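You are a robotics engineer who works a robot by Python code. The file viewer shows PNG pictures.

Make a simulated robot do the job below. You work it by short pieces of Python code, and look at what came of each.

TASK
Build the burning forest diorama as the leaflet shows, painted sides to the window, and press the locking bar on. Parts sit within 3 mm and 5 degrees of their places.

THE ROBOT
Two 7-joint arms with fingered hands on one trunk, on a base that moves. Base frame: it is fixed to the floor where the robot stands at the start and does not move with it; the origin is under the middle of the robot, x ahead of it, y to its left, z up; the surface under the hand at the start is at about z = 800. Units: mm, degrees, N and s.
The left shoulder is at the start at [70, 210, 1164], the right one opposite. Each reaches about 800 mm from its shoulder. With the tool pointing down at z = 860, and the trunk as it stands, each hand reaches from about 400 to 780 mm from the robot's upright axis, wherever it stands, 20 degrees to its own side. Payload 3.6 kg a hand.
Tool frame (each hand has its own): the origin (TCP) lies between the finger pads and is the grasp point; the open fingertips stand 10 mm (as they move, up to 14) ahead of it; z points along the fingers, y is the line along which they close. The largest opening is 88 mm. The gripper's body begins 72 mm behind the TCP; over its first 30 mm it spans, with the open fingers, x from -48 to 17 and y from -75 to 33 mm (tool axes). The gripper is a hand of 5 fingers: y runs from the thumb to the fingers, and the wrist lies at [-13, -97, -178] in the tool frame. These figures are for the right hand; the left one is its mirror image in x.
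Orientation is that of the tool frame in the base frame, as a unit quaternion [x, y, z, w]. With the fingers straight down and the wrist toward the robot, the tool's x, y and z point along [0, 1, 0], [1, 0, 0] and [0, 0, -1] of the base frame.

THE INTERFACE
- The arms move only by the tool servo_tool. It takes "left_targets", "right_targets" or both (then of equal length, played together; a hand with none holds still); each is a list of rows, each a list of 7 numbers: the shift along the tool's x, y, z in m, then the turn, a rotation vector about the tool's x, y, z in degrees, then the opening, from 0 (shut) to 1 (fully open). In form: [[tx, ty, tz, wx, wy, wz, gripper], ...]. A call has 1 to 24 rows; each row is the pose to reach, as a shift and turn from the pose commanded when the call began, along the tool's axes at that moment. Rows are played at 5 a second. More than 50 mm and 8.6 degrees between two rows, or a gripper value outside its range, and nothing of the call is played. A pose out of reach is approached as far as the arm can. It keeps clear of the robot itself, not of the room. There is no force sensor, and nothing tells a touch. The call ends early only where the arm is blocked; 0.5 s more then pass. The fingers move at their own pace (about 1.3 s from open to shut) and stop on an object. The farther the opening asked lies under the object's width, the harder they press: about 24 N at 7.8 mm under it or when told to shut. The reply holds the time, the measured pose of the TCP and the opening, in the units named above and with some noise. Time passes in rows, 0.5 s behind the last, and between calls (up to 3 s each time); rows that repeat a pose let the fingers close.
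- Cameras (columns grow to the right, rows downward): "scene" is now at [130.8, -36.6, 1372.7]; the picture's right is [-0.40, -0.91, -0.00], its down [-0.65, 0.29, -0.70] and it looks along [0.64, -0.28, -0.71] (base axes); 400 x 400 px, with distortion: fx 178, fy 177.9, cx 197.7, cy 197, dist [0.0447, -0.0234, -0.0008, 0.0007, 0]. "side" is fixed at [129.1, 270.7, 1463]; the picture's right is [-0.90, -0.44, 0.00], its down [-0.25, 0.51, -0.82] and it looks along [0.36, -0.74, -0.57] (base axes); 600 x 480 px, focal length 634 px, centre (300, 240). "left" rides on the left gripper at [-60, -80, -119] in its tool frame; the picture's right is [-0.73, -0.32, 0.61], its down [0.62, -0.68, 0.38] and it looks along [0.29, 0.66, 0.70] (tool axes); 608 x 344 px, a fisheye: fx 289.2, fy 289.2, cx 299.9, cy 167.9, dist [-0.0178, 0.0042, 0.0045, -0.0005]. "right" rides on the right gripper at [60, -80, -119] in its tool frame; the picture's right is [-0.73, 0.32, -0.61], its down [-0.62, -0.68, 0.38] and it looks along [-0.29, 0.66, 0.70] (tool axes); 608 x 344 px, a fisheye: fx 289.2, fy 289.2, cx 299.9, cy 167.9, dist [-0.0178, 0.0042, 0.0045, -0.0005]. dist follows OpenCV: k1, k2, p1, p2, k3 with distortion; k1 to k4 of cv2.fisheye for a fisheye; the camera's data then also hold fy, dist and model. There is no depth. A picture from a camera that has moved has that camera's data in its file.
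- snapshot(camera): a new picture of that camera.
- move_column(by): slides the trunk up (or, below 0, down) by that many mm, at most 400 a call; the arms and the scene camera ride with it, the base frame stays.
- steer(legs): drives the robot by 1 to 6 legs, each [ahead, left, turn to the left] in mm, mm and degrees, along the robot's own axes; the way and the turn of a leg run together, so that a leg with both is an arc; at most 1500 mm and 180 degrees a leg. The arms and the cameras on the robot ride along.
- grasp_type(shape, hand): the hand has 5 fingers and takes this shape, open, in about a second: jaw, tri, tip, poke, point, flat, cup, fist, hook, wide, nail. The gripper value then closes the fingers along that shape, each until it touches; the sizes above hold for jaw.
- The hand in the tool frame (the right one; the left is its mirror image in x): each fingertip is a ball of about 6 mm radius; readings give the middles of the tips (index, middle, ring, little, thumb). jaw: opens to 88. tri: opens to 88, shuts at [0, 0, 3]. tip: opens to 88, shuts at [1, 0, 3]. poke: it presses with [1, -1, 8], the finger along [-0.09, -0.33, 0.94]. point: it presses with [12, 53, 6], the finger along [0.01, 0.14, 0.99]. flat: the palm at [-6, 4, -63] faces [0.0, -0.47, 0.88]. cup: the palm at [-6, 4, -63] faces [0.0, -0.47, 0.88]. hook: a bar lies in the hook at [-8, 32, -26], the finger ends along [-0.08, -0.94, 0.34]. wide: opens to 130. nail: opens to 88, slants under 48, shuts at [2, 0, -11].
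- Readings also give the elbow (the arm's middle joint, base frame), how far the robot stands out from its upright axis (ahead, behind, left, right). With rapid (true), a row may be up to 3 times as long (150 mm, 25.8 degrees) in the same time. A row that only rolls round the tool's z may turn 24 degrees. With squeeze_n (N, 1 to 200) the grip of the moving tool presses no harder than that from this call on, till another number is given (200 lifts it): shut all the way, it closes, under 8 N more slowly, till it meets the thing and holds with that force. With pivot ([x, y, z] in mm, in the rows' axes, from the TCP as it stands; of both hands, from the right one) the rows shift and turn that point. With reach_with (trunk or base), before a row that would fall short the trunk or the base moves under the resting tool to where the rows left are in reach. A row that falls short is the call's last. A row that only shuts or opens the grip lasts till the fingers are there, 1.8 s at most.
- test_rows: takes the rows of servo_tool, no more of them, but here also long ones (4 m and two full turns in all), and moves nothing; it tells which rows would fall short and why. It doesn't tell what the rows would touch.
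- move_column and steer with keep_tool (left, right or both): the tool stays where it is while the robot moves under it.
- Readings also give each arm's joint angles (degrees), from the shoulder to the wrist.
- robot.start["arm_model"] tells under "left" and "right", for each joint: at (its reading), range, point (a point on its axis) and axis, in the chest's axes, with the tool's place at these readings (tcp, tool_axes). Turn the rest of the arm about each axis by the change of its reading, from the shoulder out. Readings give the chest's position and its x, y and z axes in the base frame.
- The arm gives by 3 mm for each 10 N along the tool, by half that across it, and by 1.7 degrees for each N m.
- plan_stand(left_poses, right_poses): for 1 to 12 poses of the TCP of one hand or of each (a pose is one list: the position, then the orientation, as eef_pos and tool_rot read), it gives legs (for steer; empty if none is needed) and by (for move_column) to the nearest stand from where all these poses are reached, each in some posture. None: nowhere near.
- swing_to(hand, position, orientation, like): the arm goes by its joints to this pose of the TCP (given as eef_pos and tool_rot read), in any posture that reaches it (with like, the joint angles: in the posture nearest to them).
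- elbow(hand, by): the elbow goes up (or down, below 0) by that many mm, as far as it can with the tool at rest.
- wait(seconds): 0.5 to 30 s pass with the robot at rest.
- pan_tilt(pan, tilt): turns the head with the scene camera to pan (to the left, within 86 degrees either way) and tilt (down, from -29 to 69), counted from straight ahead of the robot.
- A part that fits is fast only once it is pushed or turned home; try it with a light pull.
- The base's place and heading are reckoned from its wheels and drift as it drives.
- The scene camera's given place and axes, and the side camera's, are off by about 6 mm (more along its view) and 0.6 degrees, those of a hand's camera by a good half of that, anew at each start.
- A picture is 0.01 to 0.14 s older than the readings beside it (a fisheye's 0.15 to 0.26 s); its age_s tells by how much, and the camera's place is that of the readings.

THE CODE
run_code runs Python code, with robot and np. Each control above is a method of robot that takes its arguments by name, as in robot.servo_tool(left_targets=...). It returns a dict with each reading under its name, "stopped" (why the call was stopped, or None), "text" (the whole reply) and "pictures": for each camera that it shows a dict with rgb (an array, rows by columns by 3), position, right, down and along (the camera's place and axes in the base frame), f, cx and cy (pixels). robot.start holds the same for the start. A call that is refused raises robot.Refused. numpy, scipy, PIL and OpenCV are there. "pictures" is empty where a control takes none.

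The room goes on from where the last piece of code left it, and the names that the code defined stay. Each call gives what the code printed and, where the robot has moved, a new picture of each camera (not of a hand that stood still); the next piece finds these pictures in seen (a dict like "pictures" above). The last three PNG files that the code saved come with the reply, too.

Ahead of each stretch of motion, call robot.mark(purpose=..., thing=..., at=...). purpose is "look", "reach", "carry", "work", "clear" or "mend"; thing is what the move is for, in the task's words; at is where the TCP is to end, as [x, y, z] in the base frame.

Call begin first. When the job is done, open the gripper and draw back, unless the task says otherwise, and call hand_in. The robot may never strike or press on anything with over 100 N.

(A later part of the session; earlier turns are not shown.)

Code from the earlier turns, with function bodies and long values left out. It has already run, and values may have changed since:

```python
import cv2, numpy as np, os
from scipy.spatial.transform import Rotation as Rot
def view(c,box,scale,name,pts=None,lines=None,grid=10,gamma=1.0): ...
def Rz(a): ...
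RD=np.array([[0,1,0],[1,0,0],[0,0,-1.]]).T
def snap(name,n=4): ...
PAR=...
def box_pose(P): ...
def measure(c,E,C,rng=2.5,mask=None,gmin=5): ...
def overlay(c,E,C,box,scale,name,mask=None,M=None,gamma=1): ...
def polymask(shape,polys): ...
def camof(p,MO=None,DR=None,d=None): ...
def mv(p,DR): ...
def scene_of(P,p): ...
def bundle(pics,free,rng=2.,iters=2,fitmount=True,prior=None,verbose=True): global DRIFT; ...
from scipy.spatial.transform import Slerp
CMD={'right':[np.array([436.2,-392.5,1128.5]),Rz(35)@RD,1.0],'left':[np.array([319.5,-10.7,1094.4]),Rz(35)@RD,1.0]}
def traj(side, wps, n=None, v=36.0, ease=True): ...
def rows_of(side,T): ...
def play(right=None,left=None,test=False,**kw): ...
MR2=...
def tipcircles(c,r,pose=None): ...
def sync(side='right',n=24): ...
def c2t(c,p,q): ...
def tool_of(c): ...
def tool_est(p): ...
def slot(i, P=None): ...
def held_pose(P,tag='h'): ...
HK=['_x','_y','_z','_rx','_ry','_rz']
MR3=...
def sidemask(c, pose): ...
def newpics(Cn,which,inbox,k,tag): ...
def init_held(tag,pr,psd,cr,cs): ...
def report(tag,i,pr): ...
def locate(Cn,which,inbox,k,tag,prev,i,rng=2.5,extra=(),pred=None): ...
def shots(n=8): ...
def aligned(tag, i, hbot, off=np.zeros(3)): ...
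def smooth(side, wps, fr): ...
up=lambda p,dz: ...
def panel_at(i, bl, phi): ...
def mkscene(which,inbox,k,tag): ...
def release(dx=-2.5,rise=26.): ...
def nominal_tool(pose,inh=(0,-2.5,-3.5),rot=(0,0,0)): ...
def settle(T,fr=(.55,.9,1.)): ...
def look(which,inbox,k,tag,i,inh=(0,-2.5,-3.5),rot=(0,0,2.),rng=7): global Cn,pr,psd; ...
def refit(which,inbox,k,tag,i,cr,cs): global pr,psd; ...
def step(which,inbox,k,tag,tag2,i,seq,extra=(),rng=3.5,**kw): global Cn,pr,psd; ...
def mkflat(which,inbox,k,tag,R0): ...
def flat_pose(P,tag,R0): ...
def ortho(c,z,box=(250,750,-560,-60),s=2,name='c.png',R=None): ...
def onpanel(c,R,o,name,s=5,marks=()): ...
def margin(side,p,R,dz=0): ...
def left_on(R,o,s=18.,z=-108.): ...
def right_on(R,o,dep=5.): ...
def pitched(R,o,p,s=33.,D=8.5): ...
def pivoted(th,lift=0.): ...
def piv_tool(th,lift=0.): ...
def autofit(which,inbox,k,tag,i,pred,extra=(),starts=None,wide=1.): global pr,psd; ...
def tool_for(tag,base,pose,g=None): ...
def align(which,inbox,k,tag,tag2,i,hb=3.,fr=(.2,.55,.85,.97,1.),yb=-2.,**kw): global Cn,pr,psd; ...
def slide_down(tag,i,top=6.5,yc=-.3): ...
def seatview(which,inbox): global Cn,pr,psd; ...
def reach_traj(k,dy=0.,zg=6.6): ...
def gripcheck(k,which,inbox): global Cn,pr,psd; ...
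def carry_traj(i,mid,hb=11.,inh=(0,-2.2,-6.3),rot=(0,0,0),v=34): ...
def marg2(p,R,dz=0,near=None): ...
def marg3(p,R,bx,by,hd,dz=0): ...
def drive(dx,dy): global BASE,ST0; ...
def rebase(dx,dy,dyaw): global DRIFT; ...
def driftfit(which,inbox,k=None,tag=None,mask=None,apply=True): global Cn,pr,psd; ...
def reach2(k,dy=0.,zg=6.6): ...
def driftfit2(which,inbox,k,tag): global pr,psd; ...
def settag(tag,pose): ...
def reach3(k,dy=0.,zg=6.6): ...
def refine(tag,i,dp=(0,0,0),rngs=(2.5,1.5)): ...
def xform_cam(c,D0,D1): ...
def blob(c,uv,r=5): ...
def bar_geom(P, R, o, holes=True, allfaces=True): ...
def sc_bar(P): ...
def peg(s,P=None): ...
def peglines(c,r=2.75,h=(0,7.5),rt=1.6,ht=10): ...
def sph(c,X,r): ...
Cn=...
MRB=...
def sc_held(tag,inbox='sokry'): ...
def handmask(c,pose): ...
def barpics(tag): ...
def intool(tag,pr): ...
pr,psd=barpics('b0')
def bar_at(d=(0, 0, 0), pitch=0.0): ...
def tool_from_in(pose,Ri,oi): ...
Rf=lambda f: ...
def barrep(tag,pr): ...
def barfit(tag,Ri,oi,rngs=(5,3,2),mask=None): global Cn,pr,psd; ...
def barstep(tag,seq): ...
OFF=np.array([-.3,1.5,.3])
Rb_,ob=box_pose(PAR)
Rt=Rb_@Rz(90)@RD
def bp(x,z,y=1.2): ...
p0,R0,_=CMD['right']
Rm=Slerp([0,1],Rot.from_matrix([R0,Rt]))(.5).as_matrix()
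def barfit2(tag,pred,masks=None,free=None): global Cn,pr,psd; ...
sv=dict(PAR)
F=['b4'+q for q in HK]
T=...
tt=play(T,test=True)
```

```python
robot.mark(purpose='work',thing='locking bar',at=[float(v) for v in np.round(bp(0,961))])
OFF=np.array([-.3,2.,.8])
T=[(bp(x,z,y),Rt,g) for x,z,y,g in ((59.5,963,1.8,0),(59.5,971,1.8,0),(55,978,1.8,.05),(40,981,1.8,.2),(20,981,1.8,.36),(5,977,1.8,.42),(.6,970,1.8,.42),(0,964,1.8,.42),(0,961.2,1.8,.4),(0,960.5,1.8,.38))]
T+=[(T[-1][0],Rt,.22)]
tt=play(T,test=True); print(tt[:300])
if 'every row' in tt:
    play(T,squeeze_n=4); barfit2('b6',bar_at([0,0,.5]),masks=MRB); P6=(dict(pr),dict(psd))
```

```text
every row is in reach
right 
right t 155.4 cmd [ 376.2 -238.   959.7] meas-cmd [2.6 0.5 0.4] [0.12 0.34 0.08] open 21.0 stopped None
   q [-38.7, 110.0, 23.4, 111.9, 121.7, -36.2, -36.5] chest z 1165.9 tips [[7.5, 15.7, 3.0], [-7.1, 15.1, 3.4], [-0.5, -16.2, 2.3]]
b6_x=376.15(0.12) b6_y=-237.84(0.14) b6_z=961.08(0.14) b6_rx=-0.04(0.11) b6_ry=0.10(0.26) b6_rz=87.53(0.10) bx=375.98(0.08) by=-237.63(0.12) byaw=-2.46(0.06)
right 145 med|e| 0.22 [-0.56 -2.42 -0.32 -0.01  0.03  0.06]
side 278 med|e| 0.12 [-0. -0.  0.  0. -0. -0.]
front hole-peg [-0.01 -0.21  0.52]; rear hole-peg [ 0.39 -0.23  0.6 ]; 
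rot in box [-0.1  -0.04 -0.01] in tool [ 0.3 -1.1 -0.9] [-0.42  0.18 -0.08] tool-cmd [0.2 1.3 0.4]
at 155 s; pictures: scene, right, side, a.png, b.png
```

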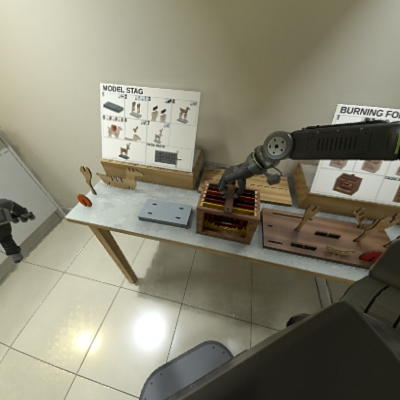

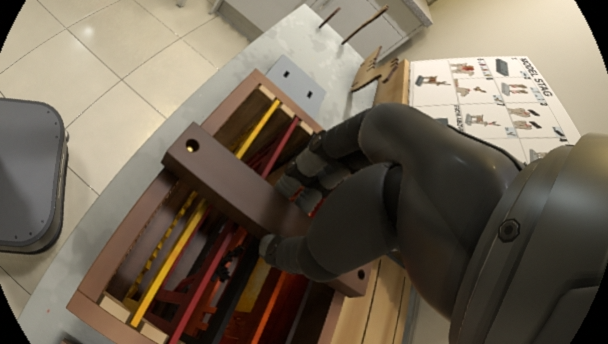

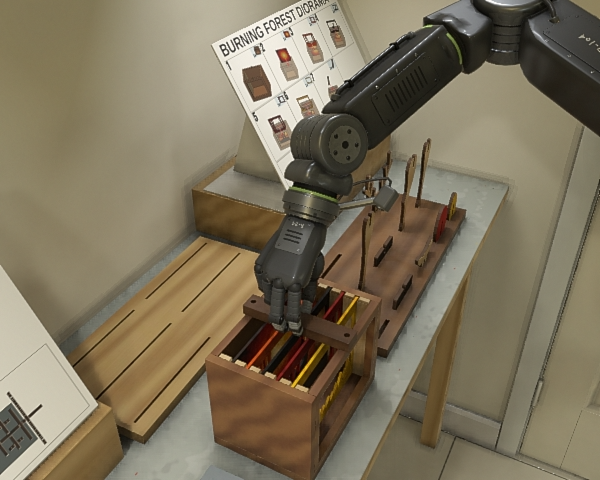

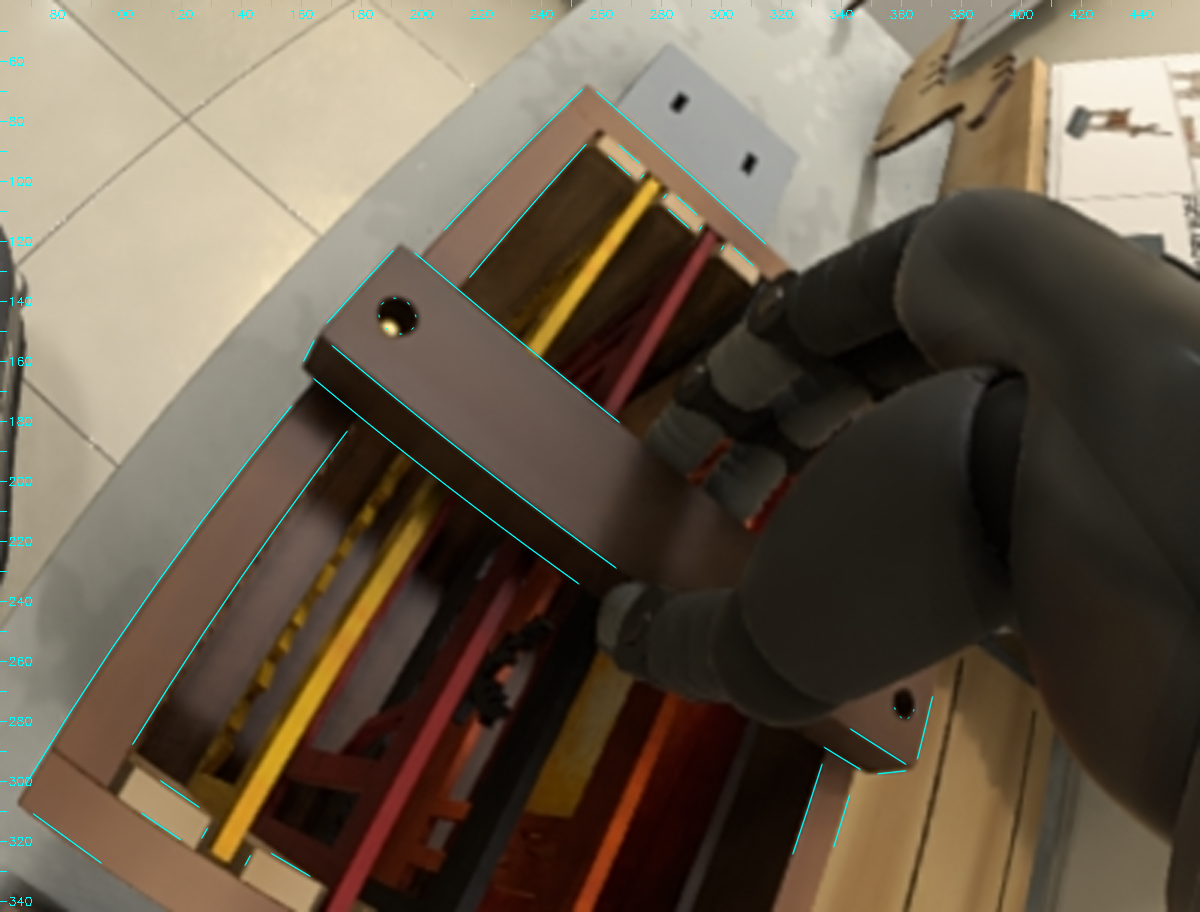

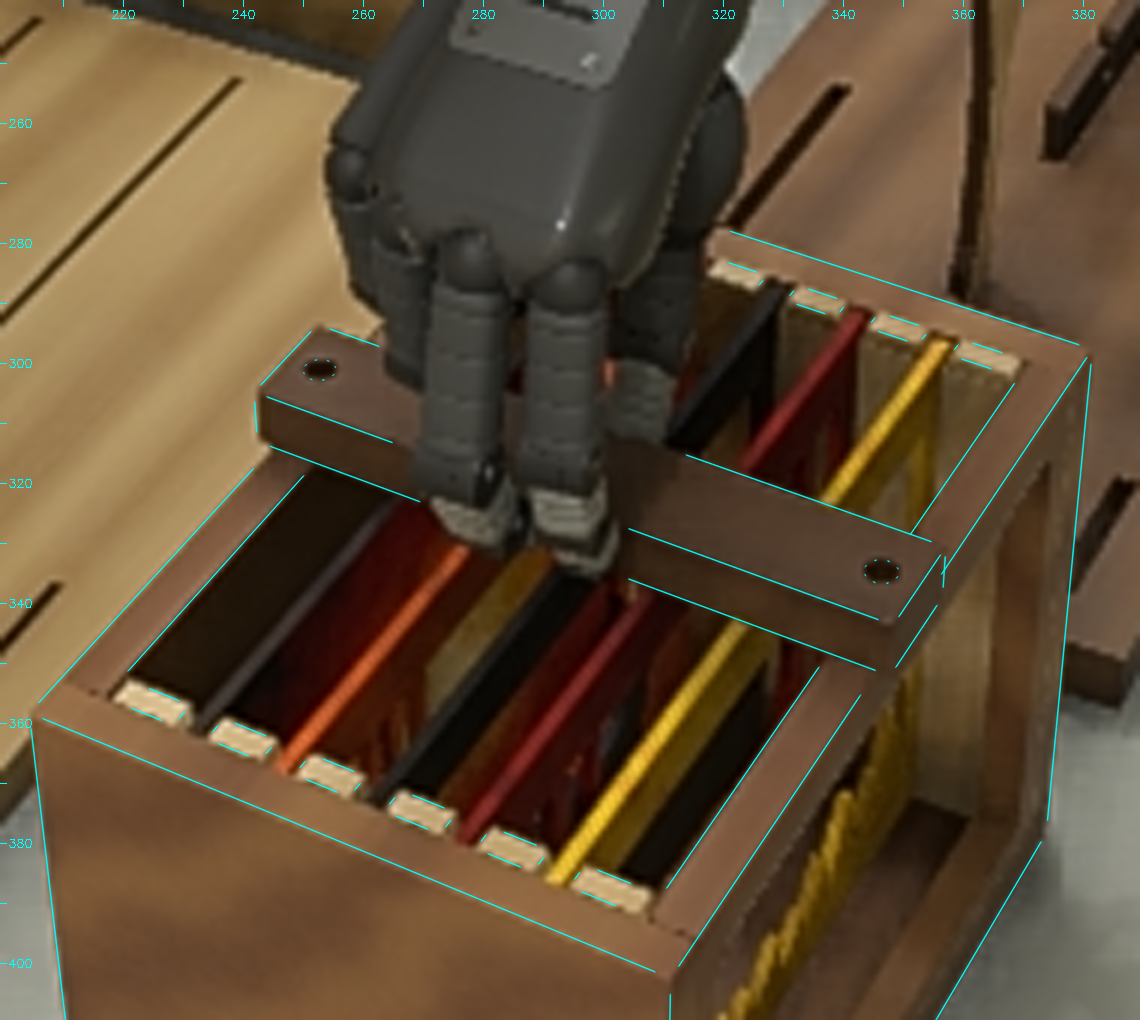

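```python
p0,R0,g=CMD['right']
play([(up(p0,.8),R0,g),(up(p0,1.6),R0,g),(up(p0,2.3),R0,g)])
barfit2('b7',bar_at([0,0,1.]),masks=MRB)
a=P6[1]['c']['rgb'].astype(float); b=Cn['side']['rgb'].astype(float)
d=np.clip(128+3*(b*a.mean()/b.mean()-a),0,255).astype(np.uint8); view(d,(195,250,395,480),4,'c.png')
```

```text
right t 156.3 cmd [ 376.2 -238.   962. ] meas-cmd [ 1.  -0.1  0.4] [0.01 0.46 0.19] open 21.6 stopped None
   q [-38.4, 110.0, 23.5, 111.9, 121.7, -36.5, -36.4] chest z 1165.8 tips [[7.1, 16.1, 2.5], [-7.1, 15.1, 3.4], [0.1, -17.7, 3.1]]
b7_x=376.14(0.12) b7_y=-237.75(0.14) b7_z=961.19(0.14) b7_rx=0.02(0.11) b7_ry=0.14(0.26) b7_rz=87.43(0.10) bx=375.94(0.08) by=-237.62(0.12) byaw=-2.52(0.06)
right 146 med|e| 0.21 [-1.9  -1.68  1.51  0.05 -0.12 -0.02]
side 283 med|e| 0.12 [-0. -0.  0.  0. -0.  0.]
front hole-peg [ 0.01 -0.1   0.68]; rear hole-peg [ 0.41 -0.21  0.65]; 
rot in box [-0.14  0.02 -0.05] in tool [ 0.6 -1.2 -0.3] [-0.46  0.05 -0.13] tool-cmd [ 0.6  1.5 -1.1]
at 156 s; pictures: scene, side, a.png, b.png, c.png
```

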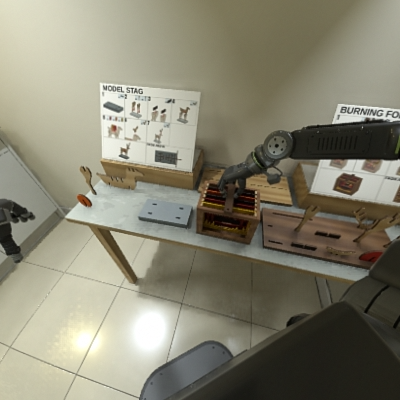

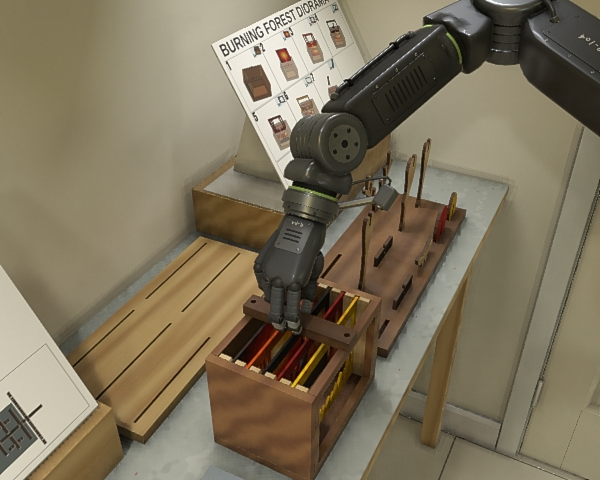

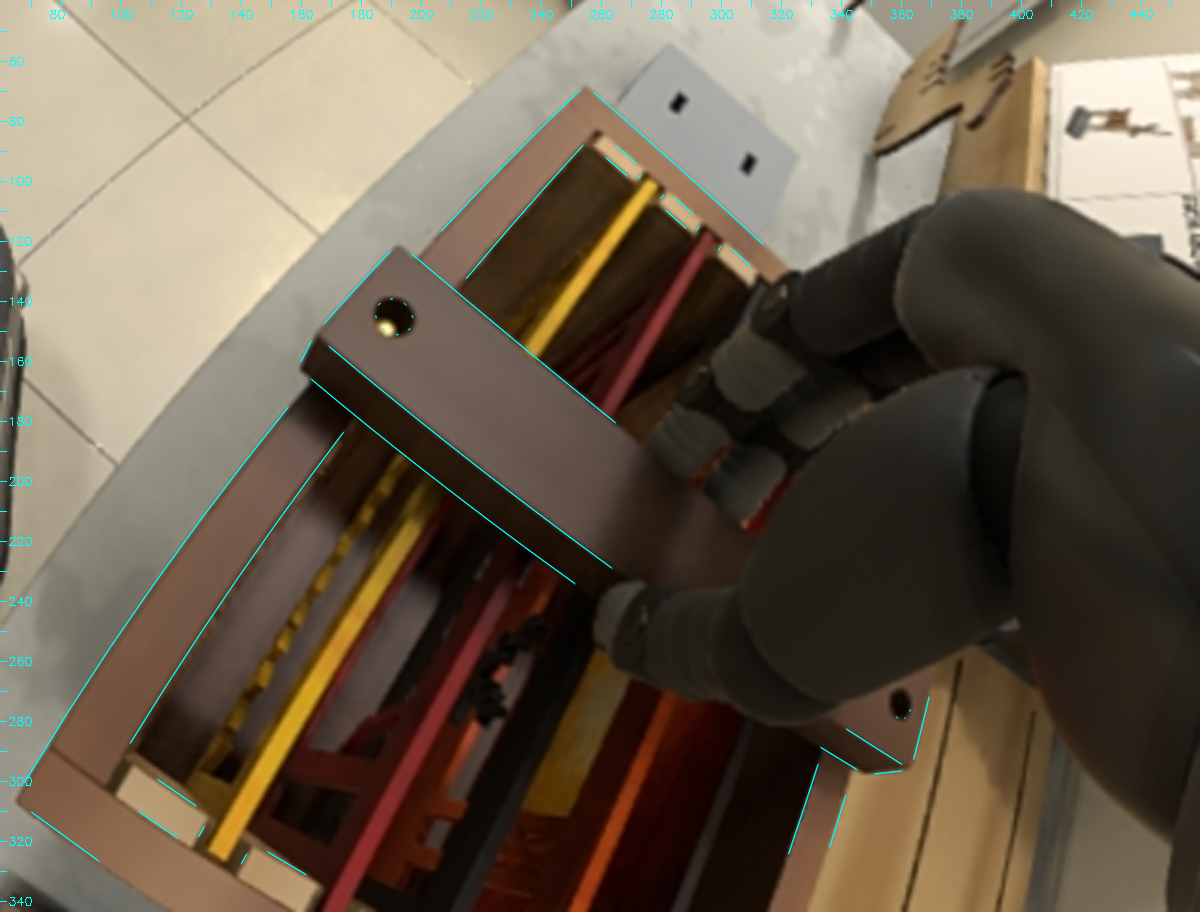

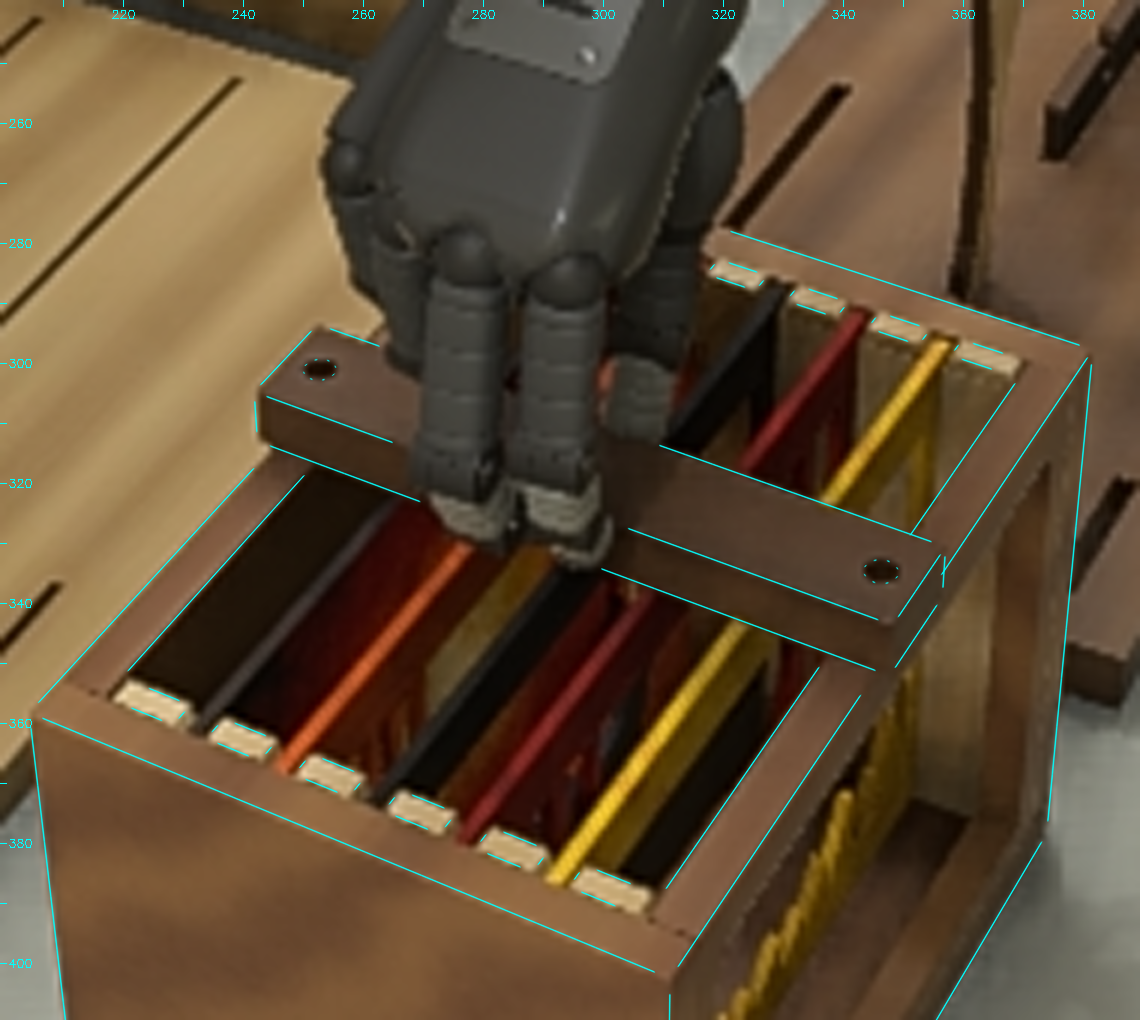

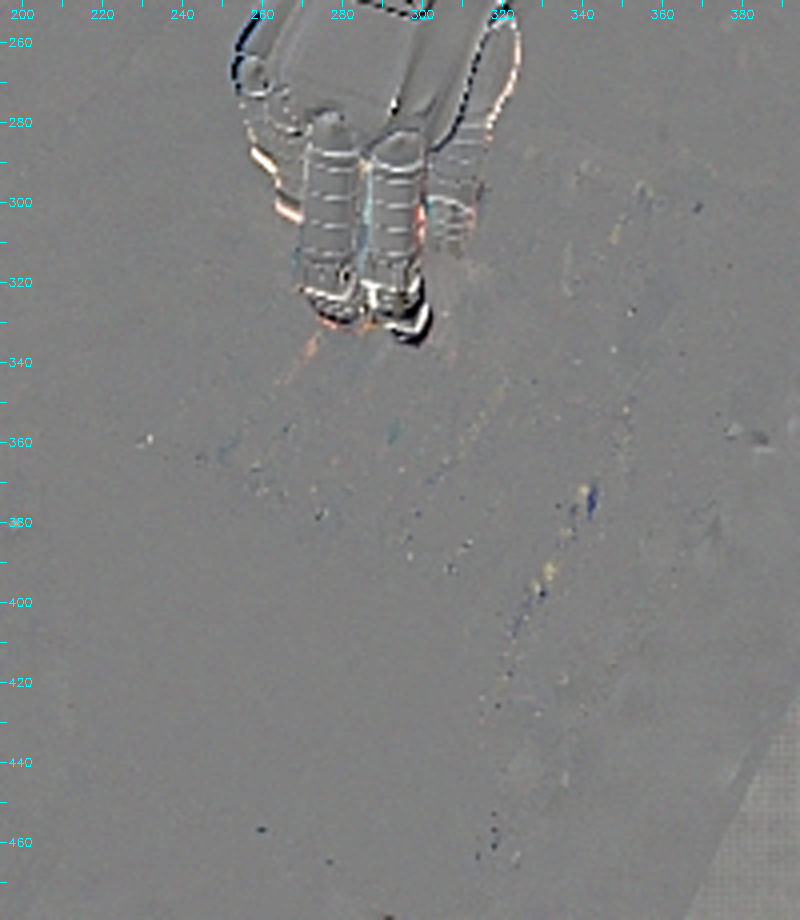

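```python
p0,R0,g=CMD['right']; pf=p0+[-70,-60,110]
robot.mark(purpose='clear',thing='locking bar',at=[float(v) for v in np.round(pf)])
T0=[(up(p0,-1.5),R0,.36),(up(p0,0),R0,.44)]
sv=CMD['right']; CMD['right']=list(T0[-1])
T=T0+traj('right',[(up(p0,26),R0,.6),(p0+[-25,-20,75],R0,.9),(pf,R0,1.)],v=36); CMD['right']=sv
tt=play(T,test=True); print(len(T),tt[:300])
if 'every row' in tt:
    play(T,squeeze_n=200)
    Cn=shots(); sc_=snap('scene',8)
    view(Cn['side'],(190,230,400,480),4,'a.png'); view(sc_,(180,160,290,260),9,'b.png',gamma=.75); view(Cn['right'],(100,60,500,344),3,'c.png')
```

```text
9 every row is in reach
right 
right t 158.6 cmd [ 306.2 -298.  1072. ] meas-cmd [ 0.2 -0.3 -1.3] [0.12 0.34 0.08] open 81.2 stopped None
   q [-5.3, 78.6, 30.5, 127.2, 106.9, -81.2, -15.8] chest z 1164.6 tips [[8.3, 47.8, 3.1], [-6.9, 49.4, 3.6], [-0.4, -49.7, 1.2]]
at 159 s; pictures: scene, right, side, a.png, b.png, c.png
```

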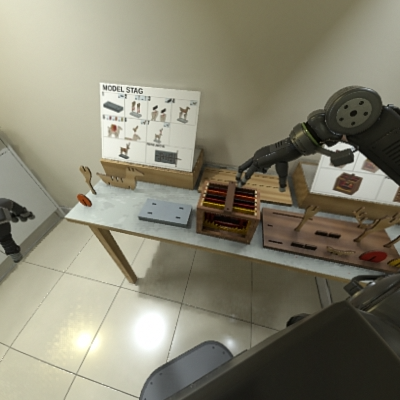

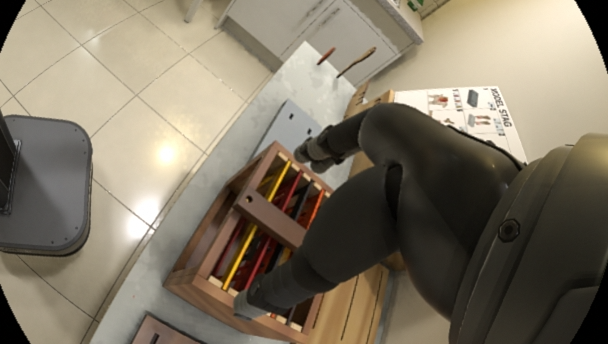

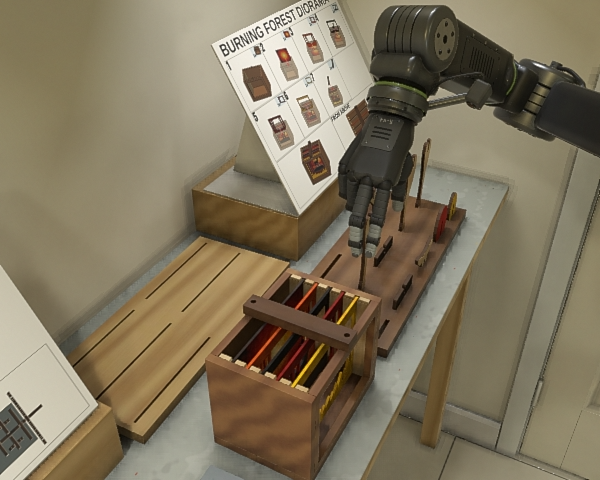

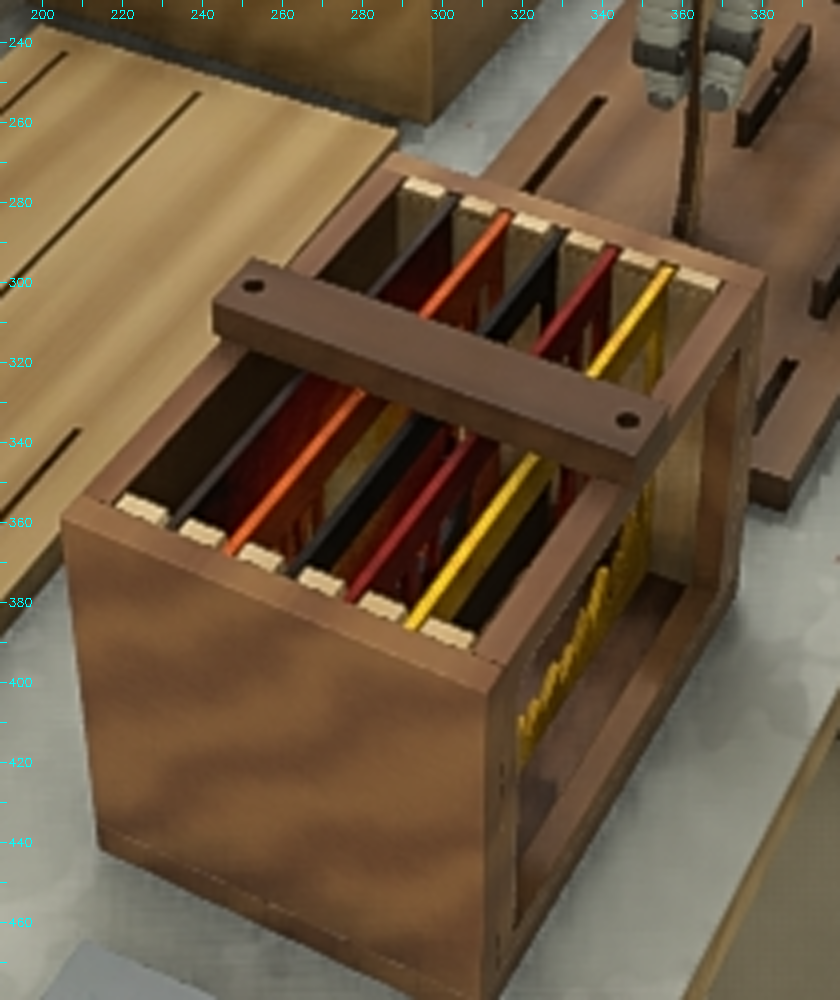

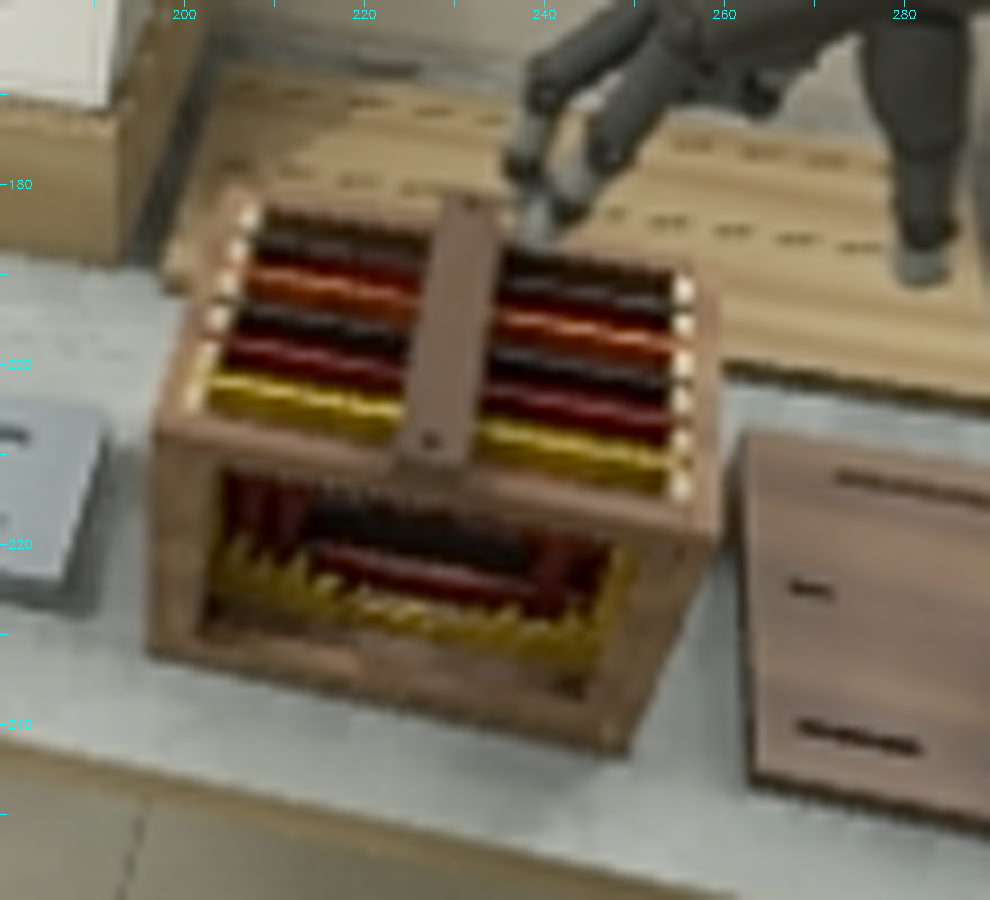

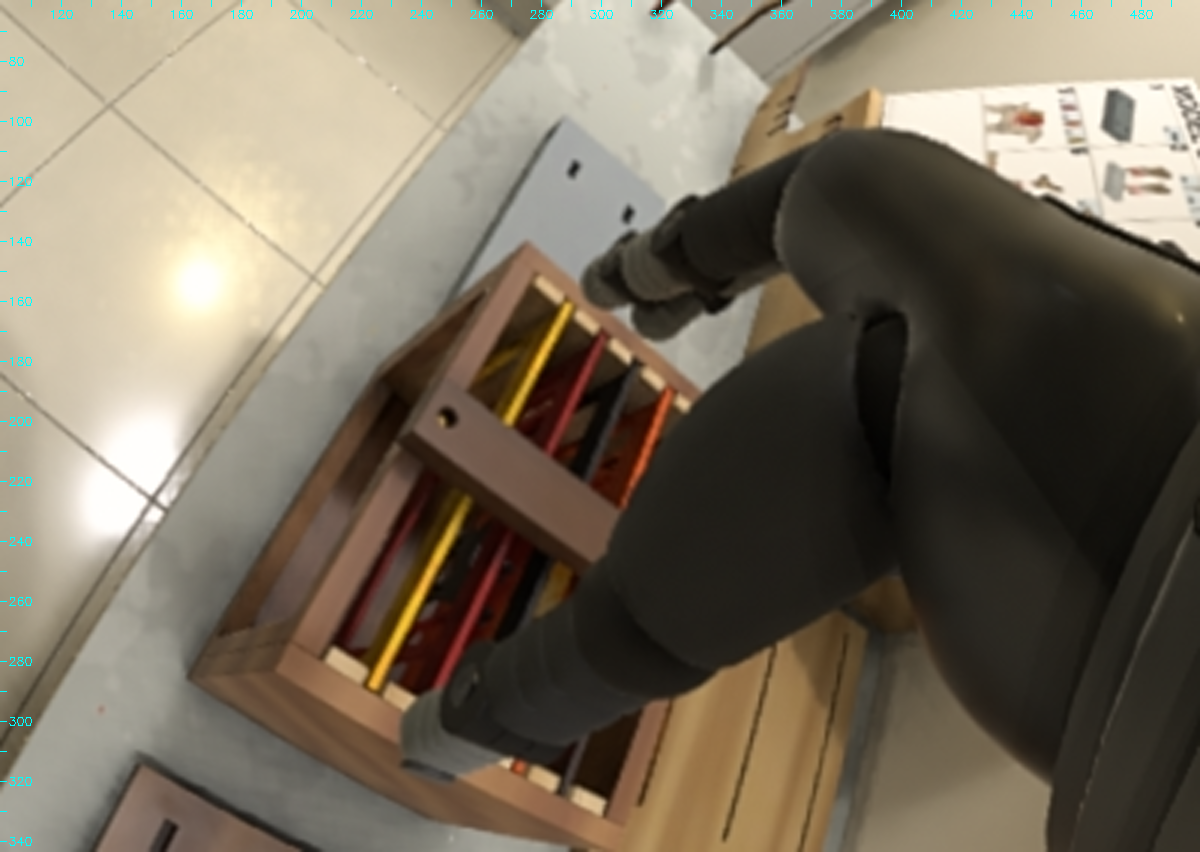

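```python
MO_=polymask((344,608),[[(288,150),(320,120),(380,98),(608,98),(608,344),(445,344),(395,258),(340,296),(290,318),(228,325),(228,292),(255,268),(300,222),(325,185),(305,178)]])
def sc_all(P):
    E,C=mkscene('','sokry',None,None)(P); Rb_,ob=box_pose(P); e,c=bar_geom(P,*held_pose(P,'b8')); E+=e; C+=c
    for i in range(5):
        for sx in(1.55,-1.55):
            E.append(('top%d'%i,slot(i,P)+Rb_@np.array([P['xl%d'%i]+sx,76,P['zl%d'%i]]),slot(i,P)+Rb_@np.array([P['xr%d'%i]+sx,-76,P['zr%d'%i]]),30))
    return E,C
FP=[]
for i in range(5):
    for q,v in(('xl',0.),('xr',0.),('zl',-1.2),('zr',-1.2)): PAR[q+str(i)]=v; FP.append(q+str(i))
settag('b8',bar_at([0,0,.5])); sv_seat=PAR['seat']; PAR['seat']=-3.
pa=dict(c=Cn['right'],cam='right',moved=1,mask=MO_,scene=sc_all,d=np.zeros(6)); pb=dict(c=Cn['side'],cam='side',moved=1,scene=sc_all,d=np.zeros(6),mask=handmask(camof(psd),tool_of(Cn['right'])))
pc_=dict(P6[0],scene=sc_all,d=P6[0]['d'].copy())
bundle([pa],[],3,2,fitmount=False,verbose=False)
bundle([pa,pb,pc_],FP+['b8'+q for q in HK],1.5,2,fitmount=False,verbose=False,prior={**{k:(PAR[k],2.) for k in FP},'b8_ry':(0,.3)})
for i,n in enumerate(['fire','orange','deer','dark red','yellow']): print(n,'off groove line L/R %.1f %.1f'%(PAR['xl%d'%i],PAR['xr%d'%i]),'top vs rim L/R %.1f %.1f'%(PAR['zl%d'%i],PAR['zr%d'%i]))
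barrep('b8',pa)
E,C=sc_all(PAR); overlay(camof(pb),E,C,(200,255,390,410),6,'a.png',pb['mask']); PAR['seat']=sv_seat
view(sc_,(300,95,400,215),8,'b.png'); view(Cn['side'],(205,0,385,215),5,'c.png')
```

```text
fire off groove line L/R -0.0 -0.0 top vs rim L/R -1.2 -1.2
orange off groove line L/R -0.1 -0.2 top vs rim L/R -1.1 -1.0
deer off groove line L/R -0.3 -0.3 top vs rim L/R -1.1 -1.0
dark red off groove line L/R 0.4 0.5 top vs rim L/R -1.7 -1.7
yellow off groove line L/R -0.1 0.1 top vs rim L/R -1.2 -1.4
front hole-peg [-0.02 -0.14  0.7 ]; rear hole-peg [ 0.39 -0.13  0.69]; 
rot in box [-0.1   0.01  0.  ] in tool [-68.5  63.2 109.2] [-0.38  0.07 -0.07] tool-cmd [-0.4  0.1 -1.1]
at 159 s; pictures: a.png, b.png, c.png
```

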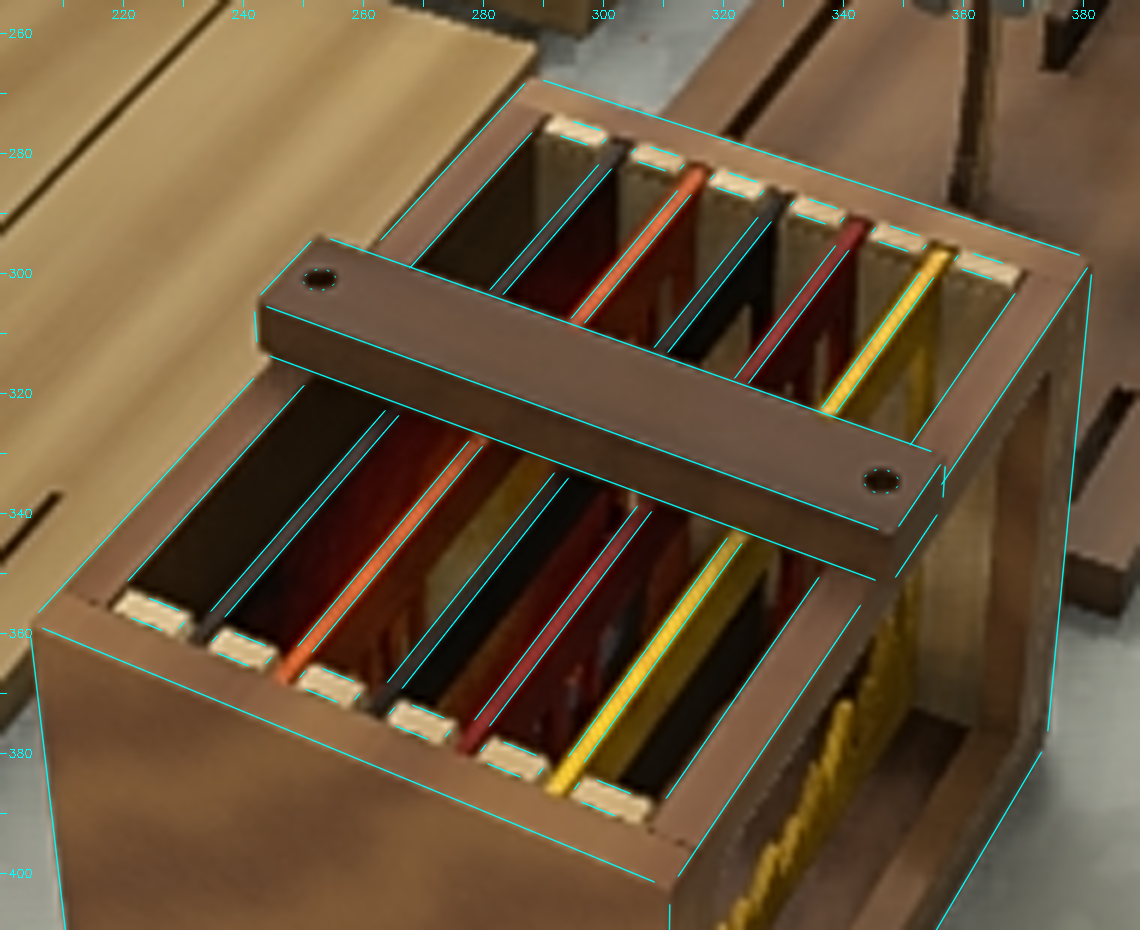

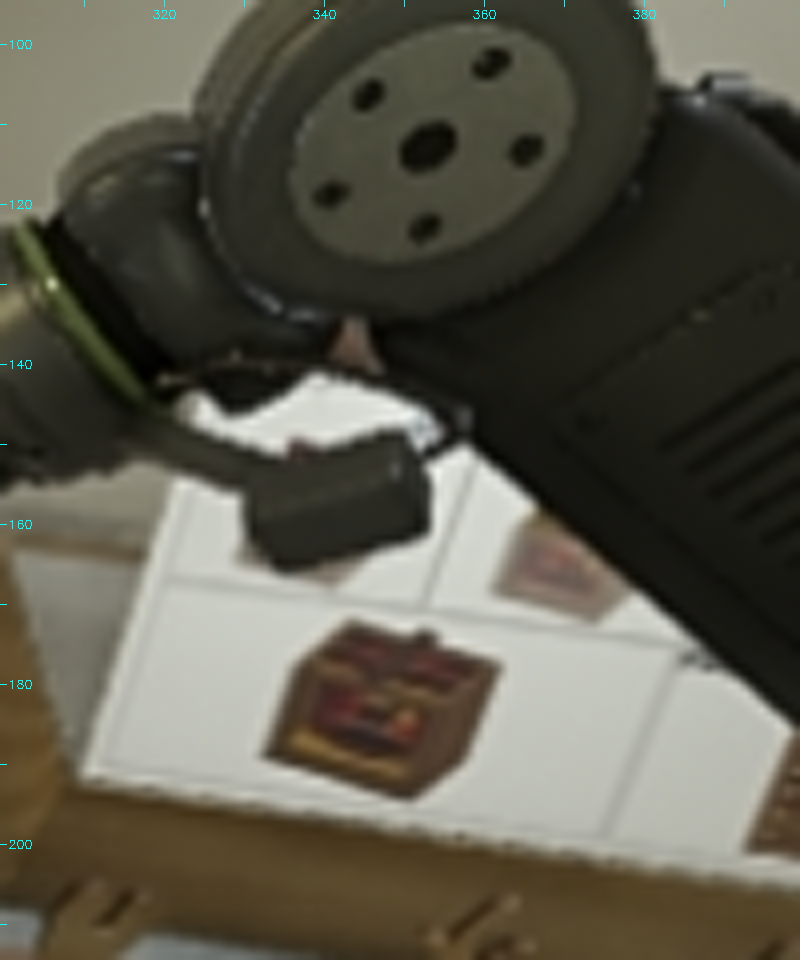

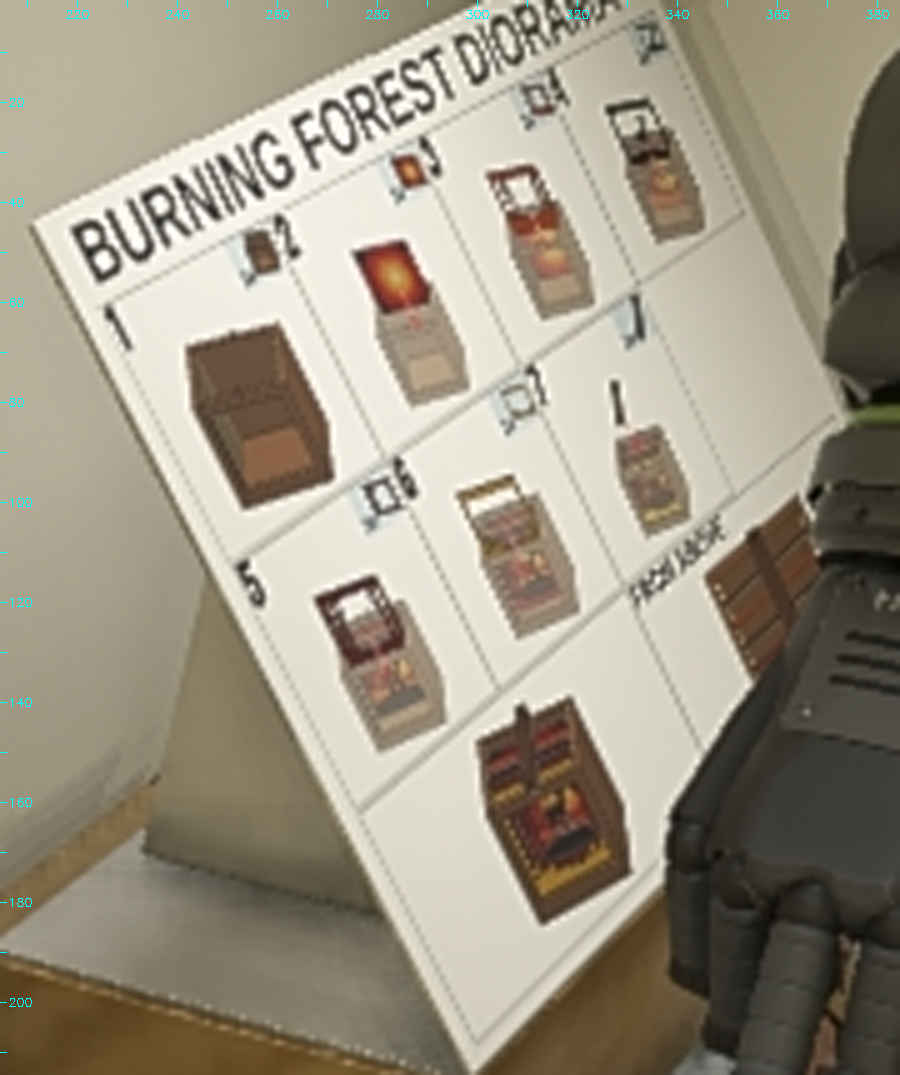

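Request:
hand_in()

```text
Handed in.
```

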